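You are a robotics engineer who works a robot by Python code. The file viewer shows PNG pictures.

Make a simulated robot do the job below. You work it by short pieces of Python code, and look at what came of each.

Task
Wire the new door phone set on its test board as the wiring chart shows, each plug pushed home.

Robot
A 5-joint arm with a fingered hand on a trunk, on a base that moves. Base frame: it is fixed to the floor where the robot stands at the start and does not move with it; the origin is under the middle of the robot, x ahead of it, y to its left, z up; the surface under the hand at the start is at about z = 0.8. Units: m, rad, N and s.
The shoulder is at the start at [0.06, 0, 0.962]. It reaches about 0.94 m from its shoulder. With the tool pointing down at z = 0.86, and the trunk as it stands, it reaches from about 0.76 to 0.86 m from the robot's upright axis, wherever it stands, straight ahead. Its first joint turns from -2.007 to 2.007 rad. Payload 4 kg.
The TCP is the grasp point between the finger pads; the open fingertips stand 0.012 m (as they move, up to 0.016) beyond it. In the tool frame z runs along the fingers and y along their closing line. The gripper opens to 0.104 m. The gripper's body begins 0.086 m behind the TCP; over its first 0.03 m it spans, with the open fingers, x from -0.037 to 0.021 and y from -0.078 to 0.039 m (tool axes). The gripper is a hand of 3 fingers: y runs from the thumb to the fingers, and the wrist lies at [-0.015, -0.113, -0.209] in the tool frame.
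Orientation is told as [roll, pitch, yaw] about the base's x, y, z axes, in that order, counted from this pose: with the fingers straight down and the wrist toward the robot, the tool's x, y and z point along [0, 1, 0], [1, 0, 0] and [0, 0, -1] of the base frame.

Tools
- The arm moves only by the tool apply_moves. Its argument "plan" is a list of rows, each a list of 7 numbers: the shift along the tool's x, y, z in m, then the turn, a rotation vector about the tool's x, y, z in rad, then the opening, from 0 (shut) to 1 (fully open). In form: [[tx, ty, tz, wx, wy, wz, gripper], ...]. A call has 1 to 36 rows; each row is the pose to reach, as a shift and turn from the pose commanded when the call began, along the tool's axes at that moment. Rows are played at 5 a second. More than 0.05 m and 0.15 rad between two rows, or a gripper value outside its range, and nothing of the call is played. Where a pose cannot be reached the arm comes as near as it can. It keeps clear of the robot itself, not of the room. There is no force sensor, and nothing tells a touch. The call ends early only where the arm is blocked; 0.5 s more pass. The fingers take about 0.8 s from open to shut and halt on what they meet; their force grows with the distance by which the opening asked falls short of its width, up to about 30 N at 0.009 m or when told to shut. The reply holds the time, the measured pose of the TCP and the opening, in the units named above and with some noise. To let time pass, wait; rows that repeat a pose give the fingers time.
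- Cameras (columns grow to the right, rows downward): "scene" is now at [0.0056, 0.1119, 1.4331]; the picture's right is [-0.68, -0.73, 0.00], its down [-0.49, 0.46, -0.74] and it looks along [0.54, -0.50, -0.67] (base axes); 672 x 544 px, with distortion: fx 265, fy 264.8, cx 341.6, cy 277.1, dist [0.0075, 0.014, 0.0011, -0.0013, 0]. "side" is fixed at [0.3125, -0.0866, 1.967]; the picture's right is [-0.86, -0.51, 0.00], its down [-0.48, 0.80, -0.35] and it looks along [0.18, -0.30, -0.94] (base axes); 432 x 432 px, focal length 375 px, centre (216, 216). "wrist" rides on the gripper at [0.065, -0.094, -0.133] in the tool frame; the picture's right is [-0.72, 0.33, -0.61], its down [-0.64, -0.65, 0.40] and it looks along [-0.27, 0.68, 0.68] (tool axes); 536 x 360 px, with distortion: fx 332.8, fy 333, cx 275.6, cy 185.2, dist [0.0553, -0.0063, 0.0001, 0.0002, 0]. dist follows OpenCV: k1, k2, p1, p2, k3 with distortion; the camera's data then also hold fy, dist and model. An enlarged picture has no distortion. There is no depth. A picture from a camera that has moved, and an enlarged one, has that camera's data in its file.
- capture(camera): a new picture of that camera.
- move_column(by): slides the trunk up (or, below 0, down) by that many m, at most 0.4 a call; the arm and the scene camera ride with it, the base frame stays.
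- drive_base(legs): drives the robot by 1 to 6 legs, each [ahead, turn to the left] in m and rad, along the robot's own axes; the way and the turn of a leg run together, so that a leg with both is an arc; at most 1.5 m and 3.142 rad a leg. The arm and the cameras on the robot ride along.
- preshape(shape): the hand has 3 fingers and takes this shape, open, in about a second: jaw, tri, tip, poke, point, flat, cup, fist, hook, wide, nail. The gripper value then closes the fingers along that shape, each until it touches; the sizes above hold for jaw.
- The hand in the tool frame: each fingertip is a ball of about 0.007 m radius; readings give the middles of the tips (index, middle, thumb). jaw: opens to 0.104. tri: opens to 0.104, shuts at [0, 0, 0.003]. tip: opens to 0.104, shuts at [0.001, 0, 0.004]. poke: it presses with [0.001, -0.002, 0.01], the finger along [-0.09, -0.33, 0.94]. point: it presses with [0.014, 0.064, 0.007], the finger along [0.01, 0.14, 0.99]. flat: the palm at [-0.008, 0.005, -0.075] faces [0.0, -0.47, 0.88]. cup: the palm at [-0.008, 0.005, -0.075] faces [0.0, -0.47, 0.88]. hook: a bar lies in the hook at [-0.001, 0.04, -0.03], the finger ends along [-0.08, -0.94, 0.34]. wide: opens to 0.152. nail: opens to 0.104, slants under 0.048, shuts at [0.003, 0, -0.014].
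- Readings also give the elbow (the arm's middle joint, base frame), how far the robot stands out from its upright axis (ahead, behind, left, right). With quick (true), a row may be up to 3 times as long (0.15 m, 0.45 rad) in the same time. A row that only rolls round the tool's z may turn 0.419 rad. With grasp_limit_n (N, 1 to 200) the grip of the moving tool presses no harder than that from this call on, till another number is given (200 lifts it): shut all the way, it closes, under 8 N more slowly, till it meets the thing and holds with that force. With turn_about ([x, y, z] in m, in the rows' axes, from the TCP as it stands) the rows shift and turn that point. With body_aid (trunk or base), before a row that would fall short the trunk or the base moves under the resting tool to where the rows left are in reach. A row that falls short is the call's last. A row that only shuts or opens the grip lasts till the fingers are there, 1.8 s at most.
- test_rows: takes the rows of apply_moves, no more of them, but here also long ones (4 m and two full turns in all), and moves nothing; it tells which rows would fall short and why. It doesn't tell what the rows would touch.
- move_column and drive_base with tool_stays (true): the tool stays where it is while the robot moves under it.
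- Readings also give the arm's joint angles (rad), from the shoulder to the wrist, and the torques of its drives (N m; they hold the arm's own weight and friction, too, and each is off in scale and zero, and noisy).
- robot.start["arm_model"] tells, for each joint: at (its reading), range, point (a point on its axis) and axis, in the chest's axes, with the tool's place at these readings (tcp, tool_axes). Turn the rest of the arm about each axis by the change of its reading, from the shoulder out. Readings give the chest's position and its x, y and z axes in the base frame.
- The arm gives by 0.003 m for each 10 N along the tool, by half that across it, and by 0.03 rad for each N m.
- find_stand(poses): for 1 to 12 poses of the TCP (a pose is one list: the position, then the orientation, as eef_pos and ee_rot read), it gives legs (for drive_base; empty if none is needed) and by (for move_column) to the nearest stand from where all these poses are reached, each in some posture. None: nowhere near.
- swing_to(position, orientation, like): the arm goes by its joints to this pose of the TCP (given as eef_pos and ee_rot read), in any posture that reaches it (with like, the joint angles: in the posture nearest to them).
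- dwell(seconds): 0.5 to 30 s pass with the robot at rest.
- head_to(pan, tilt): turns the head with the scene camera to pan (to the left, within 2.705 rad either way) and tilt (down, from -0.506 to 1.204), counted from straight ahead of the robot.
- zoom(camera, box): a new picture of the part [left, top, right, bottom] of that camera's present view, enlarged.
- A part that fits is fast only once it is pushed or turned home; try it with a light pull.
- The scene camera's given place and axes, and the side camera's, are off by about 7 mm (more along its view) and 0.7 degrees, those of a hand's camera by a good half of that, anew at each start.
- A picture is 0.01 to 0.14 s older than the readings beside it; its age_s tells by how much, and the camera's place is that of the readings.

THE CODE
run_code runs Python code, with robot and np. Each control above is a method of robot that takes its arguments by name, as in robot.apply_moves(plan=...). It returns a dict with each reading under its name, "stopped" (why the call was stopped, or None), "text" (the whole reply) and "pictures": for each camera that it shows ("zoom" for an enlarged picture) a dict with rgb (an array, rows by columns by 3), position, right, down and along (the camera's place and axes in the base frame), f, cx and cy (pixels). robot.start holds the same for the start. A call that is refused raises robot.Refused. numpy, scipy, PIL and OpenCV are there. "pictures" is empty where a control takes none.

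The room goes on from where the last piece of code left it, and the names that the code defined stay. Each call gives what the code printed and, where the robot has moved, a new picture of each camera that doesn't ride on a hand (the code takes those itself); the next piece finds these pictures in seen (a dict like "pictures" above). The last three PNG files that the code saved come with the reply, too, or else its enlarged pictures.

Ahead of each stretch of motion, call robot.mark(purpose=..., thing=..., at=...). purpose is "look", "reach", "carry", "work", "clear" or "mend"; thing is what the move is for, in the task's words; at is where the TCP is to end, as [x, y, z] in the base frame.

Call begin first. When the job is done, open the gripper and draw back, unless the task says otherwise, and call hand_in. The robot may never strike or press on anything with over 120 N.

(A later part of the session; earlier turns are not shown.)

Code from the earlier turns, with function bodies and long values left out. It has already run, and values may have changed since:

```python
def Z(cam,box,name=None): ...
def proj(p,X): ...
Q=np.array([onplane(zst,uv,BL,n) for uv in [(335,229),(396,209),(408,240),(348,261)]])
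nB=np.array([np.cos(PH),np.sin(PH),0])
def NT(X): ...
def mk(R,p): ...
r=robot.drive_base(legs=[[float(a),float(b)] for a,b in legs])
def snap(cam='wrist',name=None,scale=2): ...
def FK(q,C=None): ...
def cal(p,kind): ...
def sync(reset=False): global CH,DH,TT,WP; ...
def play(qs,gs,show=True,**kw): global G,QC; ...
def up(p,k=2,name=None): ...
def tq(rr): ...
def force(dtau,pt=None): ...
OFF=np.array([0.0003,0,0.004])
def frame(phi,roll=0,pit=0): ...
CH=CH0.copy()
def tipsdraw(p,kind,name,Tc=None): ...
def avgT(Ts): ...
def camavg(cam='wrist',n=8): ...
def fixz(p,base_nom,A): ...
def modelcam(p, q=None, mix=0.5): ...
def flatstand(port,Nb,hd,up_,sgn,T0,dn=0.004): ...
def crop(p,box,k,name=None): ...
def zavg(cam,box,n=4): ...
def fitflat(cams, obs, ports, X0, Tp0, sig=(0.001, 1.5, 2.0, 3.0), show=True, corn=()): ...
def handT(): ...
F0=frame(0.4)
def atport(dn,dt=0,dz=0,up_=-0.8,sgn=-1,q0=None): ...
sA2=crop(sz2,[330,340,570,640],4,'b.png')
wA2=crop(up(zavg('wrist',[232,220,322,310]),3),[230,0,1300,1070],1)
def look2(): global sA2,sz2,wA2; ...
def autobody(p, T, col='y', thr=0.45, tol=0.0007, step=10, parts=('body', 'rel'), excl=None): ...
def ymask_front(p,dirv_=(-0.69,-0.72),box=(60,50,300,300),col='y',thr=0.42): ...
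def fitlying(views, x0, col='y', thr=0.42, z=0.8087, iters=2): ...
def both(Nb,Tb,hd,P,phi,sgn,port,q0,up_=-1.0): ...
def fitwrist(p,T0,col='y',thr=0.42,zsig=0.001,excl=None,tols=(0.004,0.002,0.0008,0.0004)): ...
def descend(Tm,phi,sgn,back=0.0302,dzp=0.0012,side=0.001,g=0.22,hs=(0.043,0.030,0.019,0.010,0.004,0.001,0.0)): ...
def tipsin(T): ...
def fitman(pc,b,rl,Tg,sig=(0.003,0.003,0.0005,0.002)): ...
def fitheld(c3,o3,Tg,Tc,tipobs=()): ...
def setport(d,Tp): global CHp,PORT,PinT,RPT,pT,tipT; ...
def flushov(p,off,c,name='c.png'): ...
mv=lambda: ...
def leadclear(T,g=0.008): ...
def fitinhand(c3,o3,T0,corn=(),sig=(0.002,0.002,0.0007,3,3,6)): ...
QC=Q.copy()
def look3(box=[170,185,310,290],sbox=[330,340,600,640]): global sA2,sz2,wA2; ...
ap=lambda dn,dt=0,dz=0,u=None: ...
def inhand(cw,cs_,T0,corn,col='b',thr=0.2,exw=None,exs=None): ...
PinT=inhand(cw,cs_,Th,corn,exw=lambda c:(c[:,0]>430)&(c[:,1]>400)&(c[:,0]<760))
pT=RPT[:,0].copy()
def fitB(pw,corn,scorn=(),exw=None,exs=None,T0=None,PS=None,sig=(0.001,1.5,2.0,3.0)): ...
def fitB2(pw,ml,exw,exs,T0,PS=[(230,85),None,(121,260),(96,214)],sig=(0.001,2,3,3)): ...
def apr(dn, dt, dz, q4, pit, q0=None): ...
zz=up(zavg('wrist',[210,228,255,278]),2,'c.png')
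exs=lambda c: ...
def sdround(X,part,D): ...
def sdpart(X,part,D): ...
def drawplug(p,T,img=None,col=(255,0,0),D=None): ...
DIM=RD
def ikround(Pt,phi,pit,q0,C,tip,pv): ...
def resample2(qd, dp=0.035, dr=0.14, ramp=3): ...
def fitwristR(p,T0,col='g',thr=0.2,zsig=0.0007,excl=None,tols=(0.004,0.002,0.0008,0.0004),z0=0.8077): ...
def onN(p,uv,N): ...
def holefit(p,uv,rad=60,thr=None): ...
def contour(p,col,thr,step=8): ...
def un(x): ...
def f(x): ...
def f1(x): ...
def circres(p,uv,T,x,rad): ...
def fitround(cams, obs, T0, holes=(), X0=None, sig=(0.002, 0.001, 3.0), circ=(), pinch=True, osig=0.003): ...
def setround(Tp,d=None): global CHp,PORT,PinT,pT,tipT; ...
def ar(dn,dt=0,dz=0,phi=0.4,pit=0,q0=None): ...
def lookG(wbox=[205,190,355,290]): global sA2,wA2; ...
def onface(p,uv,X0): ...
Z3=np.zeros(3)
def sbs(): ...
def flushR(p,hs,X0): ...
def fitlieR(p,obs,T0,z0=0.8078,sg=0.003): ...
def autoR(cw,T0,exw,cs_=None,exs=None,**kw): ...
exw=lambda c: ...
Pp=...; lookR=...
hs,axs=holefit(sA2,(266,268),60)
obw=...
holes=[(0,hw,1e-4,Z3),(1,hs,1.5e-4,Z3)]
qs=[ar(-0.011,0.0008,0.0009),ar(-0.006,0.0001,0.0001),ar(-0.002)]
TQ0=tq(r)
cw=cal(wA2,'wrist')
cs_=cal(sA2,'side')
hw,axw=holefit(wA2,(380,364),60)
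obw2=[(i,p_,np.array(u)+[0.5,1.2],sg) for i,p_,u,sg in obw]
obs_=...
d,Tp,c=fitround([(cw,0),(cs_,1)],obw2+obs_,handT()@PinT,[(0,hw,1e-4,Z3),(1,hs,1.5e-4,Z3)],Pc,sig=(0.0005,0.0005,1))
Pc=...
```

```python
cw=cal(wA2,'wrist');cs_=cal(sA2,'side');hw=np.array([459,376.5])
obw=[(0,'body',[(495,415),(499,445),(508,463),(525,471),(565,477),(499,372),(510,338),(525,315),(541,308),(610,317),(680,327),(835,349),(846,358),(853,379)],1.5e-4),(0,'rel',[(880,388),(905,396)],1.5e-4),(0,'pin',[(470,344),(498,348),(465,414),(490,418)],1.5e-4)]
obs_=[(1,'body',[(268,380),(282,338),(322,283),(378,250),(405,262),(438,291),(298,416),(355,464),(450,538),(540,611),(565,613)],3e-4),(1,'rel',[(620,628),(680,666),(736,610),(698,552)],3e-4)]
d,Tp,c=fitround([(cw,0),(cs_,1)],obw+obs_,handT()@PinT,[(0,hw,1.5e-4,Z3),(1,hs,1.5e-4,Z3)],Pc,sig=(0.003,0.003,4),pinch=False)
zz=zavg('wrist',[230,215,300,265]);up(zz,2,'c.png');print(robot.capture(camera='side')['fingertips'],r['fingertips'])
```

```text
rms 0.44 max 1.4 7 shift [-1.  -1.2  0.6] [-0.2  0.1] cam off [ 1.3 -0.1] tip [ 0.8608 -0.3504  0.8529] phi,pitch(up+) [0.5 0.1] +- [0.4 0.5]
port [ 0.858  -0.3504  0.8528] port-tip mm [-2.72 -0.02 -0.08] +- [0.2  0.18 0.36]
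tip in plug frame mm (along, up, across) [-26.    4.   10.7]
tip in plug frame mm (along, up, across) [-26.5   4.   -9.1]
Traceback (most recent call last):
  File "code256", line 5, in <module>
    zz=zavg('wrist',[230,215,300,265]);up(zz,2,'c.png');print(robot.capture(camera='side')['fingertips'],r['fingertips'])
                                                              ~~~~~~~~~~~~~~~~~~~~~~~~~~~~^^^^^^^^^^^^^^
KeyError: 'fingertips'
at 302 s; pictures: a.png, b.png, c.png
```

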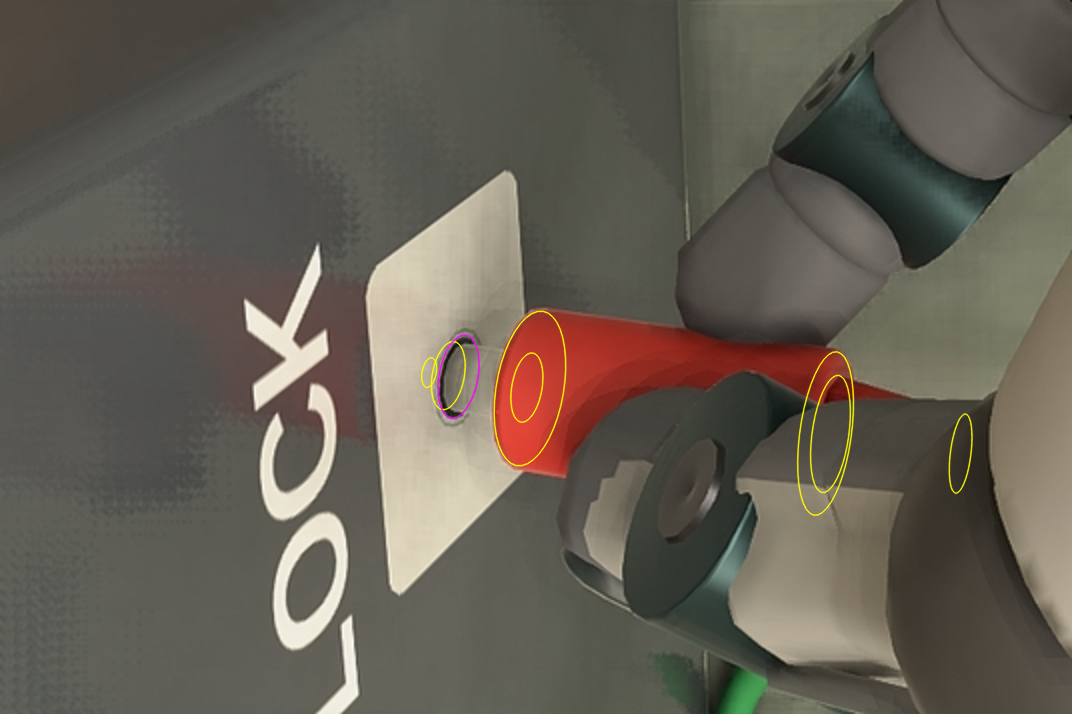

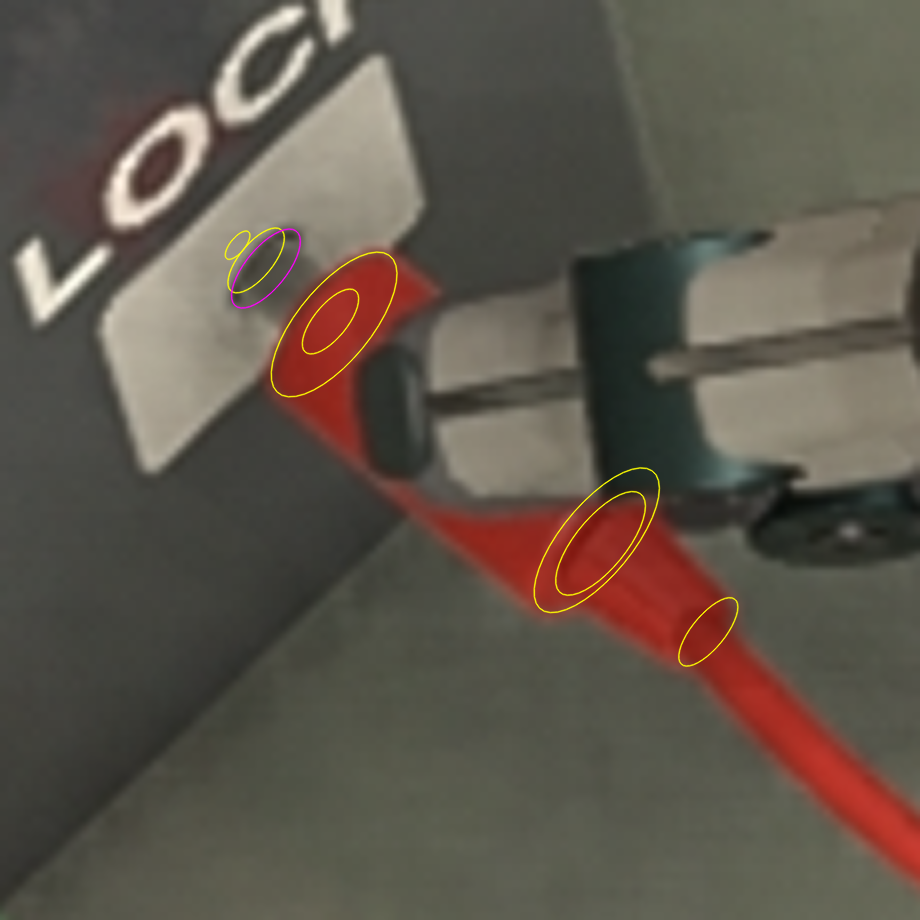

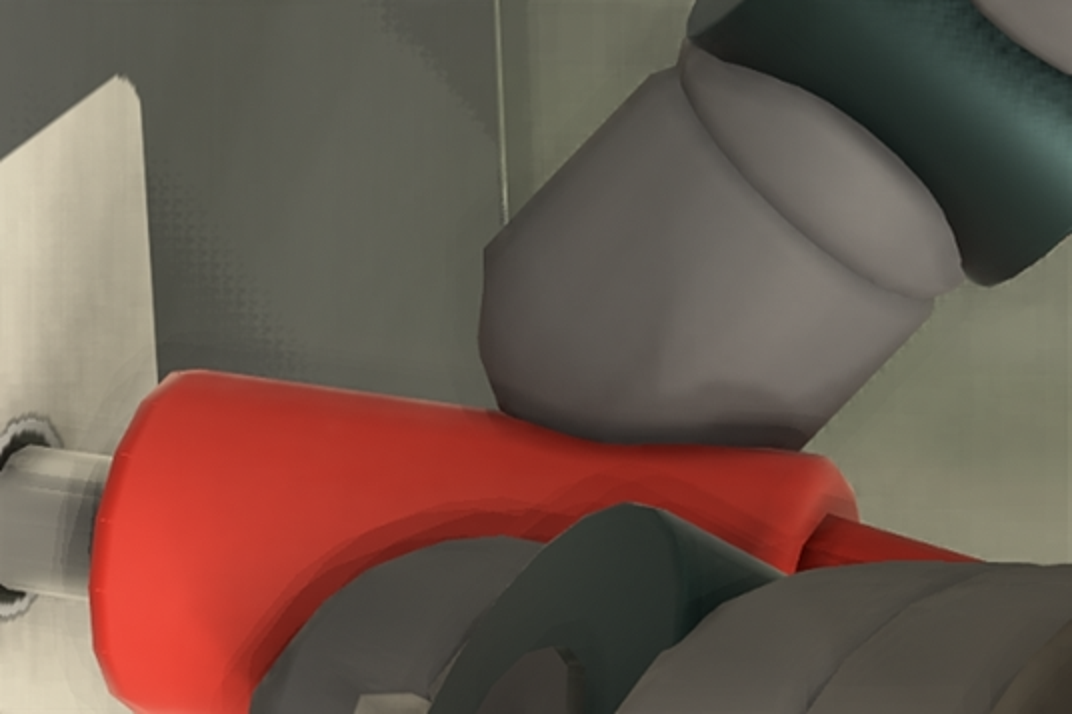

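```python
zw=zavg('wrist',[186,222,275,282],6);zw=crop(zw,[200,115,330,245],7,'a.png')
ps=[Z('side',[int(x) for x in np.r_[proj(cal(snap('side'),'side'),Pp)-36,proj(cal(snap('side'),'side'),Pp)+36].round()]) for _ in range(6)]
zs=dict(ps[0]);zs['rgb']=np.mean([p['rgb'] for p in ps],0).round().astype(np.uint8);zs=crop(zs,[191,191,251,251],15,'b.png')
```

```text
at 302 s; pictures: a.png, b.png
```

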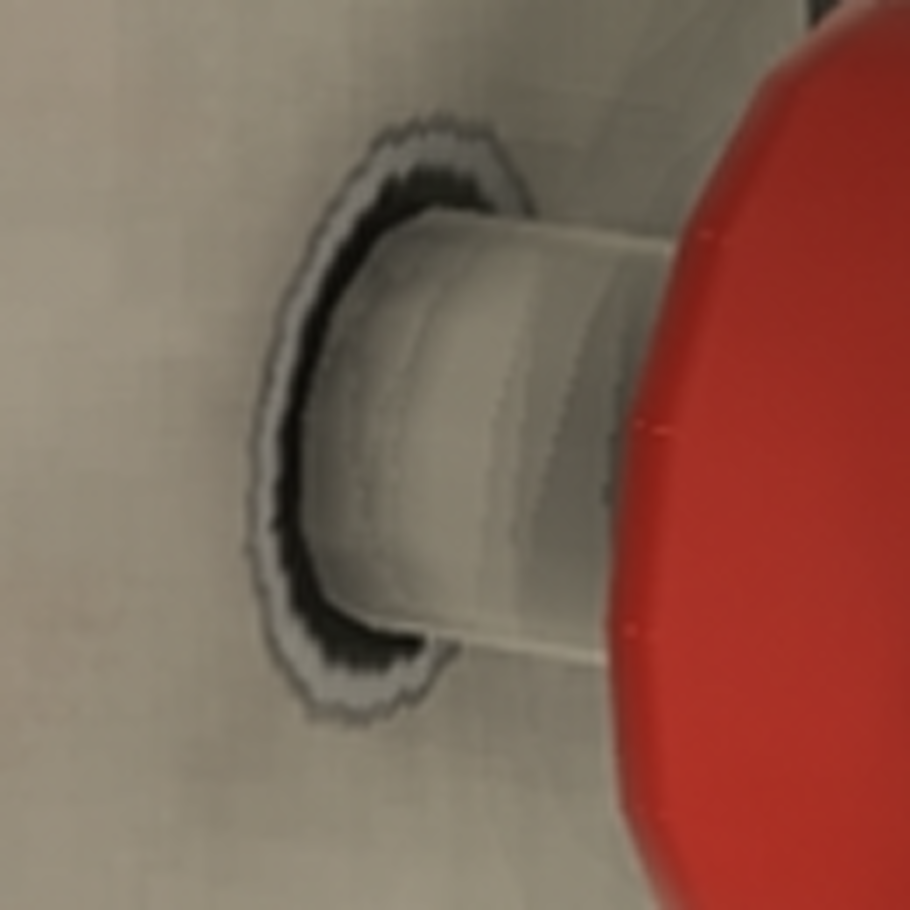

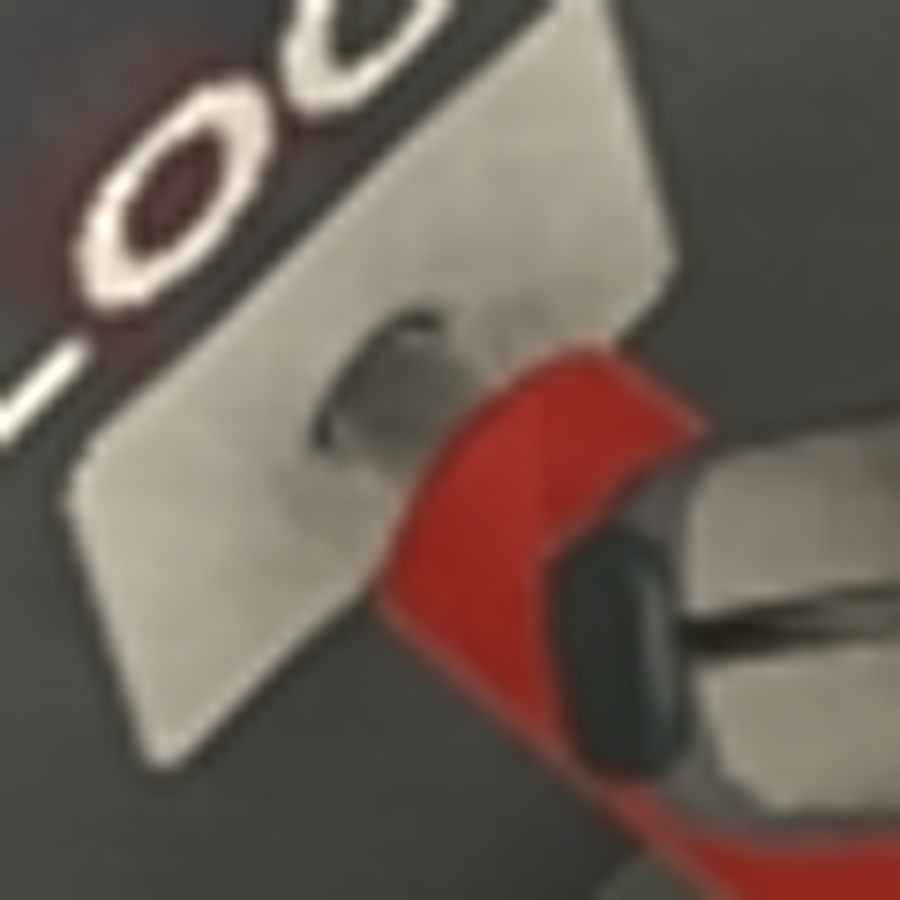

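```python
play([ar(0.0068,0.0004,-0.0002),ar(0.0079,0.0007,-0.0004)],0);print(sync(),NT(force(tq(r)-TQ0)))
lookR()
```

```text
t 303.2 stopped None NT [ 0.8343 -0.3565  0.8534] w 0.0102 tips [[0.0014, 0.0102, 0.0021], [-0.009, -0.0023, -0.0589], [-0.0004, -0.0087, 0.0012]] q [1.299 0.831 1.299 0.305 2.595] tq [  0.8  -19.95  -8.23  -1.75  -0.15] chest z 0.9615 
 q err [ 0.0009 -0.0028  0.0085 -0.0033 -0.0053]
([[-0.0026, 0.0009, -0.0003], [-0.0022, -0.0011, -0.0]], array([-0.0016,  0.0009,  0.0032])) [-6.4281 -2.0838 -0.527 ]
at 303 s; pictures: scene, side, a.png, b.png
```

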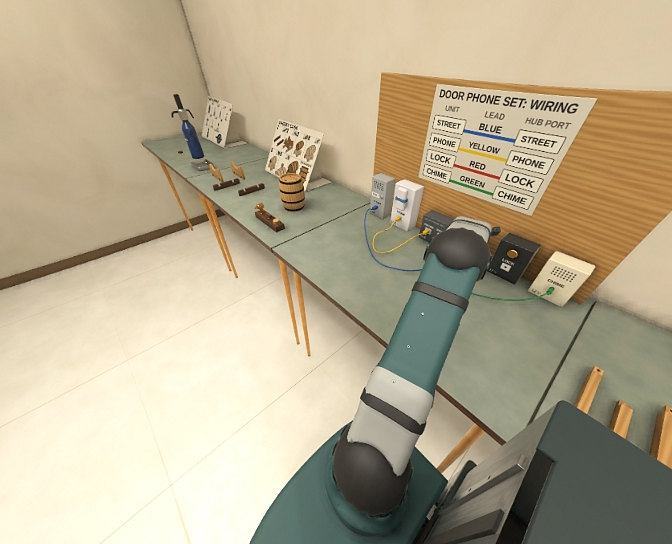

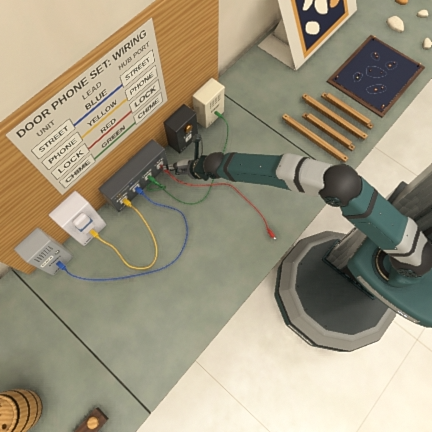

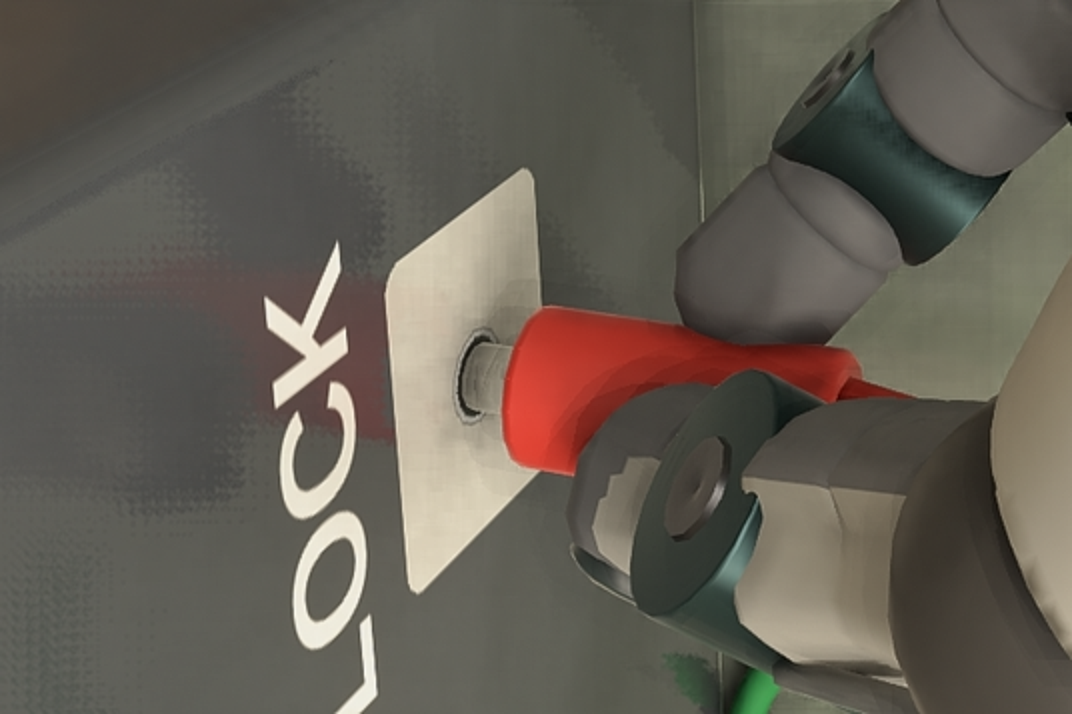

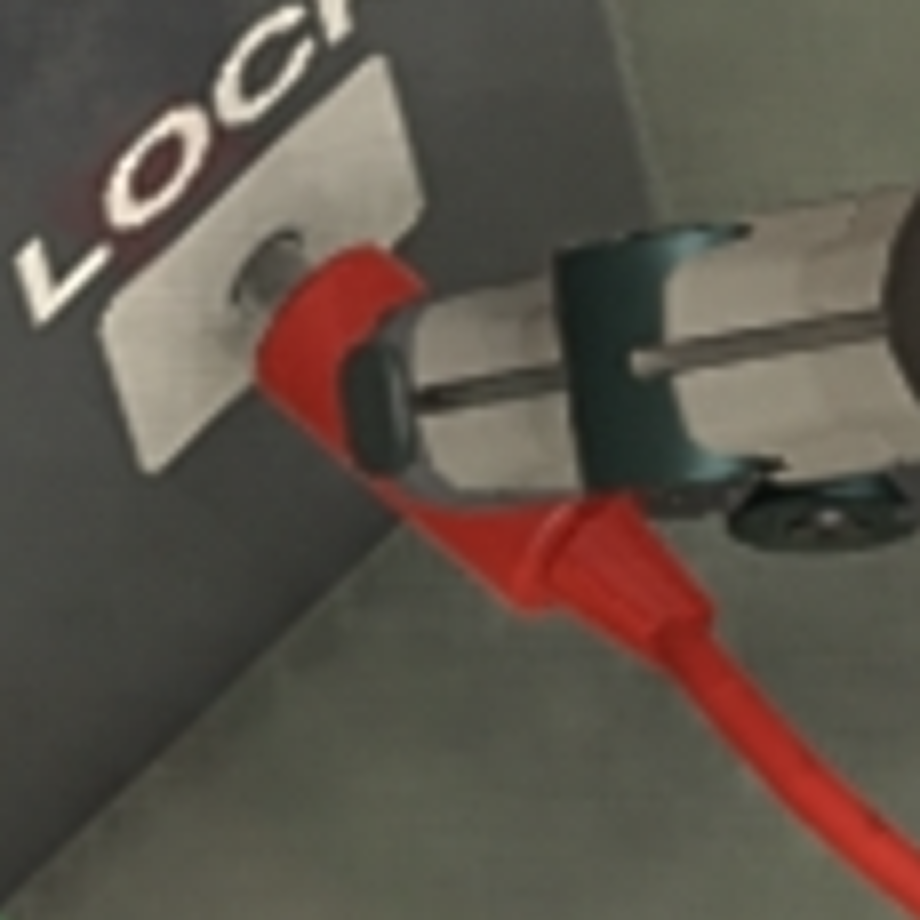

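```python
play([ar(0.0087,0.0,-0.0001),ar(0.0095,-0.0005,0.0),ar(0.0103,-0.0006,0.0)],0);print(sync(),NT(force(tq(r)-TQ0)))
lookR()
```

```text
t 304.3 stopped None NT [ 0.836  -0.359   0.8535] w 0.0081 tips [[0.0022, 0.0071, 0.0032], [-0.0086, -0.0028, -0.0579], [0.0014, -0.0053, 0.0006]] q [1.302 0.836 1.286 0.312 2.592] tq [ -1.63 -18.53  -6.17  -0.95  -0.41] chest z 0.9616 
 q err [ 0.0013 -0.0033  0.0073 -0.0032 -0.0048]
([[-0.0002, -0.0003, 0.0015], [-0.0031, -0.0022, -0.0004]], array([-0.0002,  0.0002,  0.0014])) [-1.4892 -3.0552  0.8234]
at 304 s; pictures: scene, side, a.png, b.png
```

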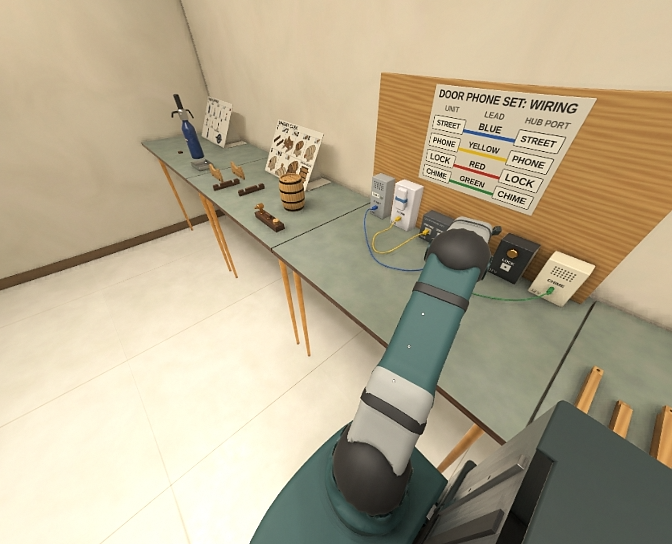

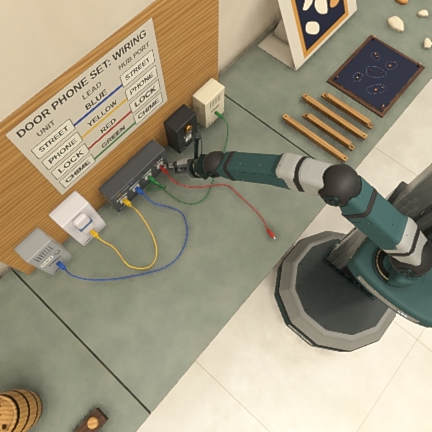

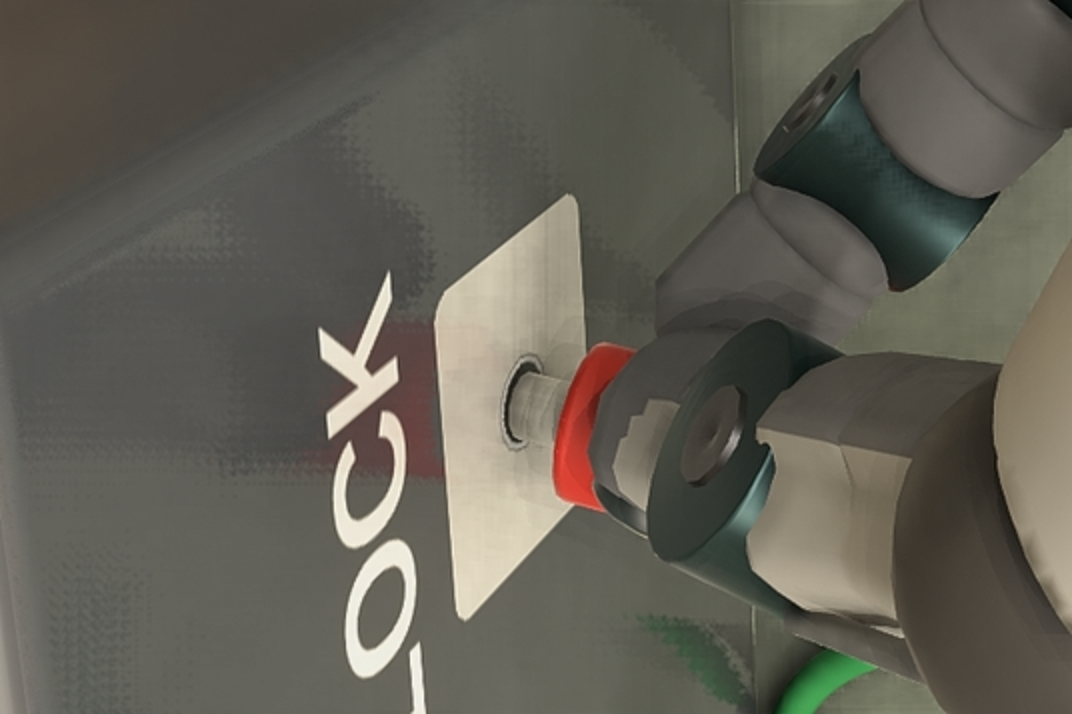

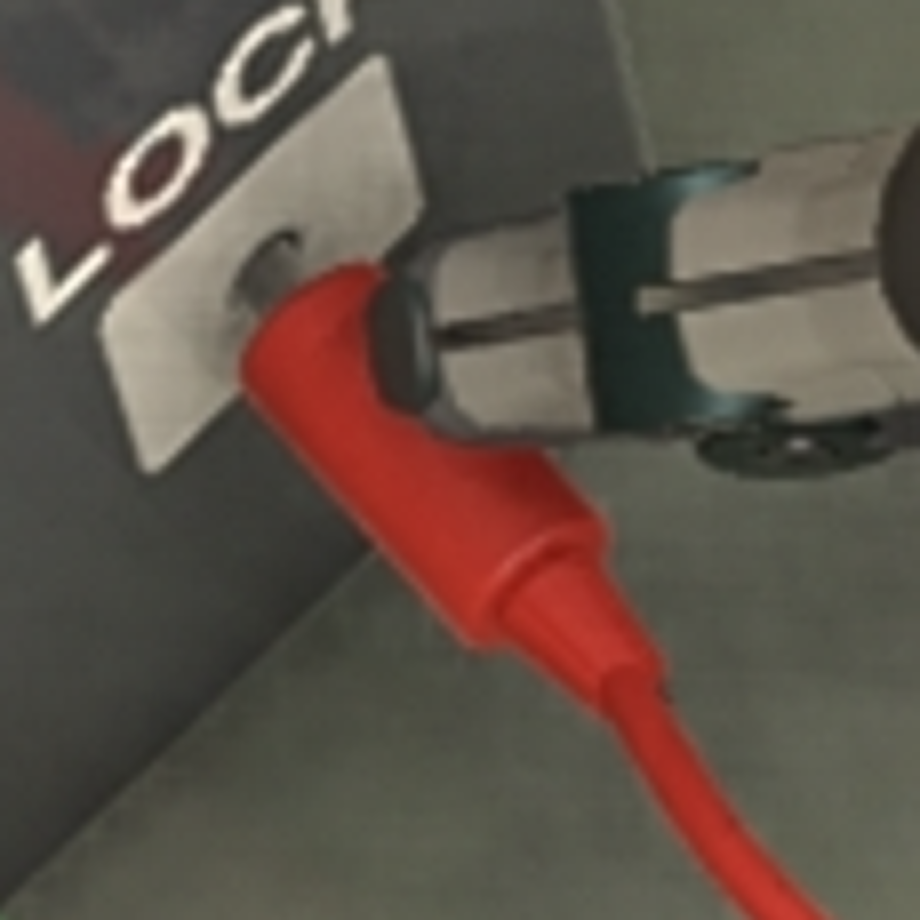

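```python
cw=cal(wA2,'wrist');cs_=cal(sA2,'side');hw=np.array([522.5,402.5])
obw=[(0,'body',[(554,455),(555,480),(562,497),(580,505),(602,511),(559,415),(571,380),(587,352),(603,342),(632,348)],1.5e-4),(0,'pin',[(535,372),(568,381),(525,441),(550,448)],1.5e-4)]
obs_=[(1,'body',[(240,380),(258,332),(305,285),(365,263),(555,460),(605,523),(268,418),(330,490),(400,568),(468,642),(490,645),(608,545)],3e-4),(1,'rel',[(550,672),(600,712),(665,668),(630,600)],3e-4)]
T0=mk(frame(-7,0,0),Pc+0.0035*nB)
d,Tp,c=fitround([(cw,0),(cs_,1)],obw+obs_,T0,[(0,hw,1.5e-4,Z3),(1,hs,1.5e-4,Z3)],Pc,sig=(0.003,0.003,6),pinch=False)
print(NT(FK(QC)[:3,1]).round(2))
```

```text
rms 0.36 max 0.9 28 shift [ 1.3  1.6 -0.7] [-3.6  0.2] cam off [ 1.1 -1. ] tip [ 0.8628 -0.3509  0.8534] phi,pitch(up+) [-6.8  3.6] +- [1.  0.4]
port [ 0.8587 -0.3508  0.8534] port-tip mm [-4.11  0.08  0.06] +- [0.21 0.22 0.43]
tip in plug frame mm (along, up, across) [-19.5 -11.   -3.3]
tip in plug frame mm (along, up, across) [-21.7  -6.8   8.4]
[-0.01 -0.43 -0.9 ]
at 304 s; pictures: a.png, b.png
```

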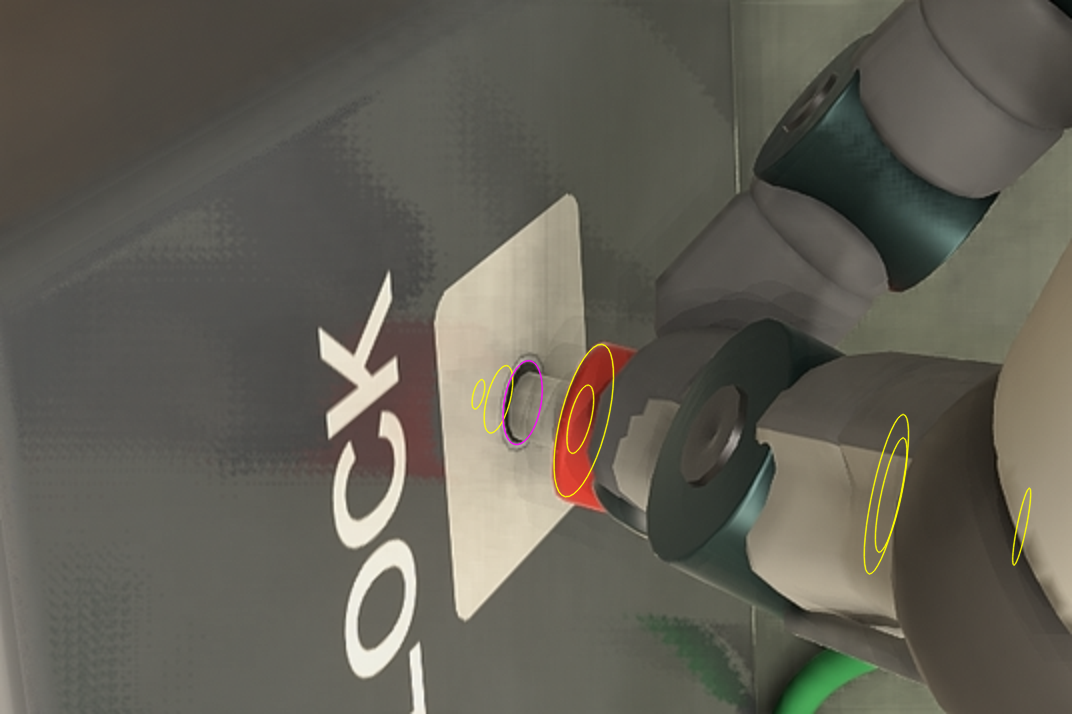

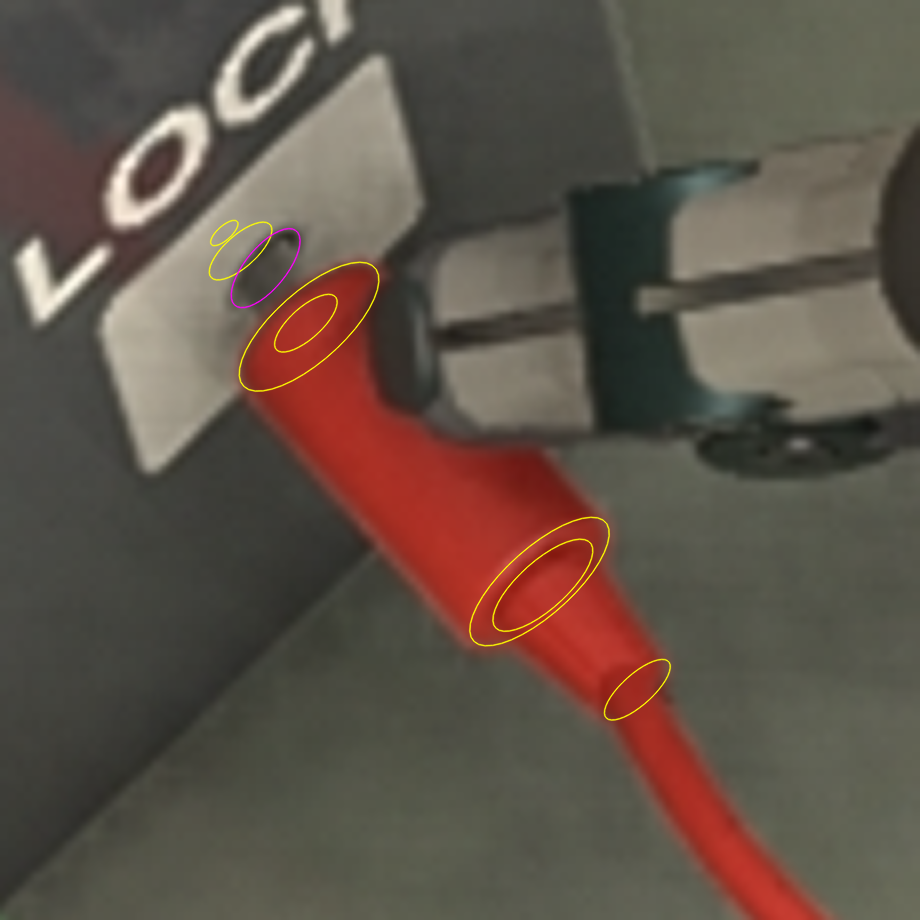

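```python
robot.mark(purpose='mend',thing='red plug in hub port LOCK, slid out of the pinch',at=[float(x) for x in Pc-0.037*nB])
# from here on the 'tip' is the point 41.5 mm ahead of the pinch on the plug's axis
pinchT=np.array([0.0008,0.0,0.003]);tipT=pinchT+0.0415*pT
PORT=c-(handT()[:3,3]-FK(QC)[:3,3]);CHp=CH.copy()
cur=F0.T@((FK(QC)@np.r_[tipT,1])[:3]-PORT);print(cur)
qs=[ar(*cur),ar(*(cur+[-0.001,0,0])),ar(cur[0]-0.006,cur[1],cur[2]),ar(cur[0]-0.013,cur[1]+0.0005,cur[2]-0.0003),ar(0.0035,cur[1]+0.002,cur[2]-0.001)]
play(qs,[0.16,0.22,0.22,0.22,0.22]);print(sync())
lookR([150,195,330,315],[330,330,600,600])
```

```text
[ 0.0242 -0.0046  0.0014]
t 306.3 stopped None NT [ 0.8167 -0.3555  0.8518] w 0.0219 tips [[-0.0001, 0.0178, 0.0039], [-0.0097, -0.0039, -0.0474], [-0.0002, -0.0191, 0.0034]] q [1.29  0.784 1.388 0.267 2.606] tq [ -0.57 -18.39  -6.37  -0.59  -0.23] chest z 0.9615 
 q err [-0.0003 -0.      0.0021  0.0063 -0.0046]
([[-0.0009, 0.0003, -0.0006], [-0.0014, -0.0008, -0.001]], array([-0.002 ,  0.0056,  0.0025]))
at 306 s; pictures: scene, side, a.png, b.png
```

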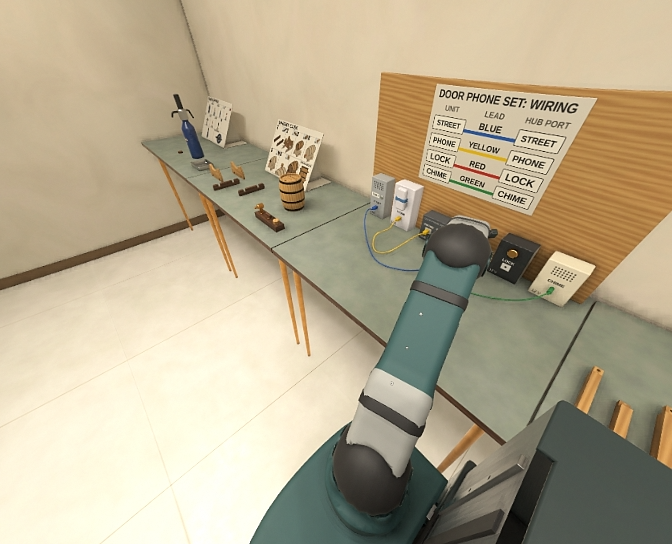

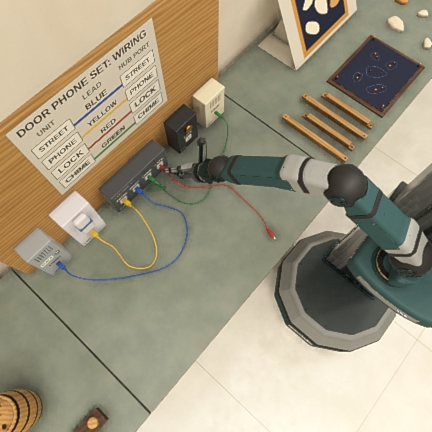

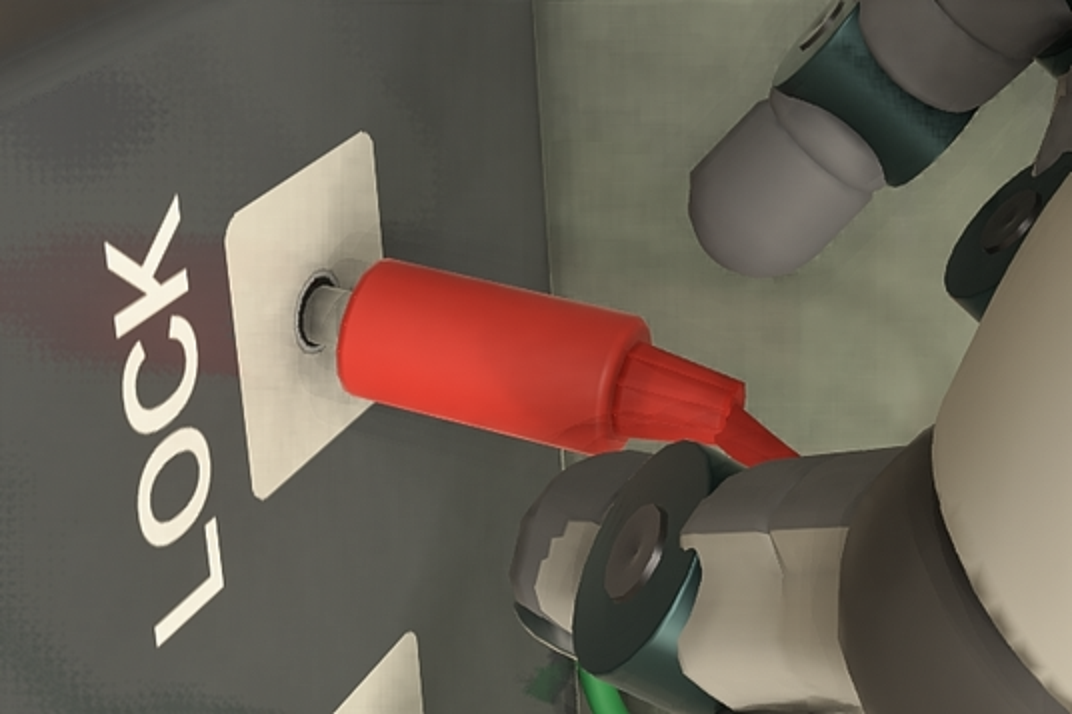

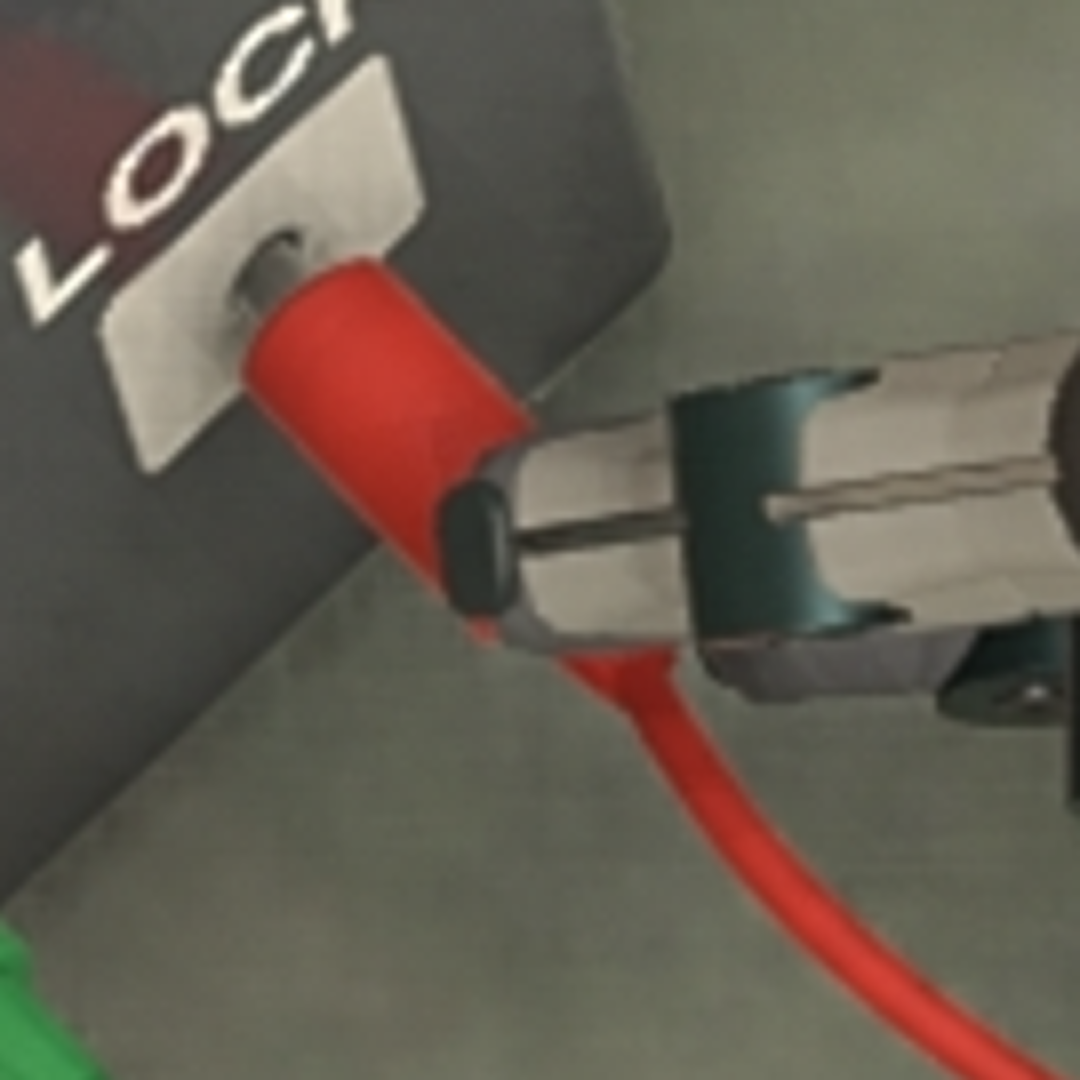

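```python
import inspect
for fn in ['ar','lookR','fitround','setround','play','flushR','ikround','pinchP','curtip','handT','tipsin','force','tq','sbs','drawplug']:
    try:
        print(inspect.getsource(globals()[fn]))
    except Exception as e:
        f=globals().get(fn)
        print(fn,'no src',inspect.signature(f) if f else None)
print(QC,Q,OFF,PORT,CHp,F0)
print(np.round(tipT,4),np.round(pT,4),np.round(PinT,4))
print(DIM)
lookR([150,195,330,315],[330,330,600,600])
```

```text
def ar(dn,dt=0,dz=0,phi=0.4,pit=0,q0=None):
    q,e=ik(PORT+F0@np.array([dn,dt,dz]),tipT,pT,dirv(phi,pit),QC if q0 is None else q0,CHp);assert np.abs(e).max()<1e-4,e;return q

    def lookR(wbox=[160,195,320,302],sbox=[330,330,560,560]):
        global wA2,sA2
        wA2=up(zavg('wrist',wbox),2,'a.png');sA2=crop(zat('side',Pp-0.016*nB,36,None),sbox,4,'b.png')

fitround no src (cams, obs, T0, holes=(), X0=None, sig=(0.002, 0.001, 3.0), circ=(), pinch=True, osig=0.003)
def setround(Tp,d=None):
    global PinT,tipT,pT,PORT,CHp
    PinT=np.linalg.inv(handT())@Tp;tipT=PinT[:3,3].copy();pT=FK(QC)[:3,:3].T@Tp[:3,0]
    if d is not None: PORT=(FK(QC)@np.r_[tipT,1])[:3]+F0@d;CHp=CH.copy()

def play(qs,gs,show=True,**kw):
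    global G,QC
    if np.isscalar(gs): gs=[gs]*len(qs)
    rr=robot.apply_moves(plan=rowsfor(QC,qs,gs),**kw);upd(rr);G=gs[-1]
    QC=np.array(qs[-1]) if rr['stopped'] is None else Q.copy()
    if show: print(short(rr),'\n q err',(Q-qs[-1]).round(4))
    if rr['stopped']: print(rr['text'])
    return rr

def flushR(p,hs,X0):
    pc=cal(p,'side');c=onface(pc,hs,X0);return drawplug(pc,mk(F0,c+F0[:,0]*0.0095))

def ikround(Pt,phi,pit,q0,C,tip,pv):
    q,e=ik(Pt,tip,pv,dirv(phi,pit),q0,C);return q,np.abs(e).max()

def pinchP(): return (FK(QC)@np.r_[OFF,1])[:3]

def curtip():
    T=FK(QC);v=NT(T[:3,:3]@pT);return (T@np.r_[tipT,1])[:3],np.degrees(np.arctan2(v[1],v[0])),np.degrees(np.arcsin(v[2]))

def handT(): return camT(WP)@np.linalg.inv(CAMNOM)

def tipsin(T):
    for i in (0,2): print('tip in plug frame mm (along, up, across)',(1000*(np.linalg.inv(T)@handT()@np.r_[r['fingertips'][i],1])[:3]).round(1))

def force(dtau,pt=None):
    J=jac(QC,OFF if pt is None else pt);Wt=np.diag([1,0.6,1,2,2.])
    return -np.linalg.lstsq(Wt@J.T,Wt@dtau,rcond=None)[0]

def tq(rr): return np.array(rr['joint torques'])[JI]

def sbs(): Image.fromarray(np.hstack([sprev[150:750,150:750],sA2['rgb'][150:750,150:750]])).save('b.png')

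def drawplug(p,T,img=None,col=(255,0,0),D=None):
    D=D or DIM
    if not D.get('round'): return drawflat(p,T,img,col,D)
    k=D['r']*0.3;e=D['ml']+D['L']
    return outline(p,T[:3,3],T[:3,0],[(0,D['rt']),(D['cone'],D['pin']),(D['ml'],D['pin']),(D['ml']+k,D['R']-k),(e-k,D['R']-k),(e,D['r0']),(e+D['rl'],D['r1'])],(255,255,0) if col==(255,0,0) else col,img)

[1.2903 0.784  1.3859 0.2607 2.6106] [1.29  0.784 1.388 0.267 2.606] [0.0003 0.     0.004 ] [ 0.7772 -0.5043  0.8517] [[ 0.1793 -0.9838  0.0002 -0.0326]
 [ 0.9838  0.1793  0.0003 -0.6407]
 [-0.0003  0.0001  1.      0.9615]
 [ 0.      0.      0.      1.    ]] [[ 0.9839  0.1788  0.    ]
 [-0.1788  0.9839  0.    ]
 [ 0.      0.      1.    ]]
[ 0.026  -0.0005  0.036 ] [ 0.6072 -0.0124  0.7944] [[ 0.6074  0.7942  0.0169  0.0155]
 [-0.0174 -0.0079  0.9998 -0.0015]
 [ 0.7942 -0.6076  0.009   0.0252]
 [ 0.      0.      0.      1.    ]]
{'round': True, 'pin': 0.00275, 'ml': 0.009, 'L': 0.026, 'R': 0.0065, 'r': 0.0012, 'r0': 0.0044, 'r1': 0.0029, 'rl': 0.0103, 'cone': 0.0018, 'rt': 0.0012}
at 306 s; pictures: a.png, b.png
```

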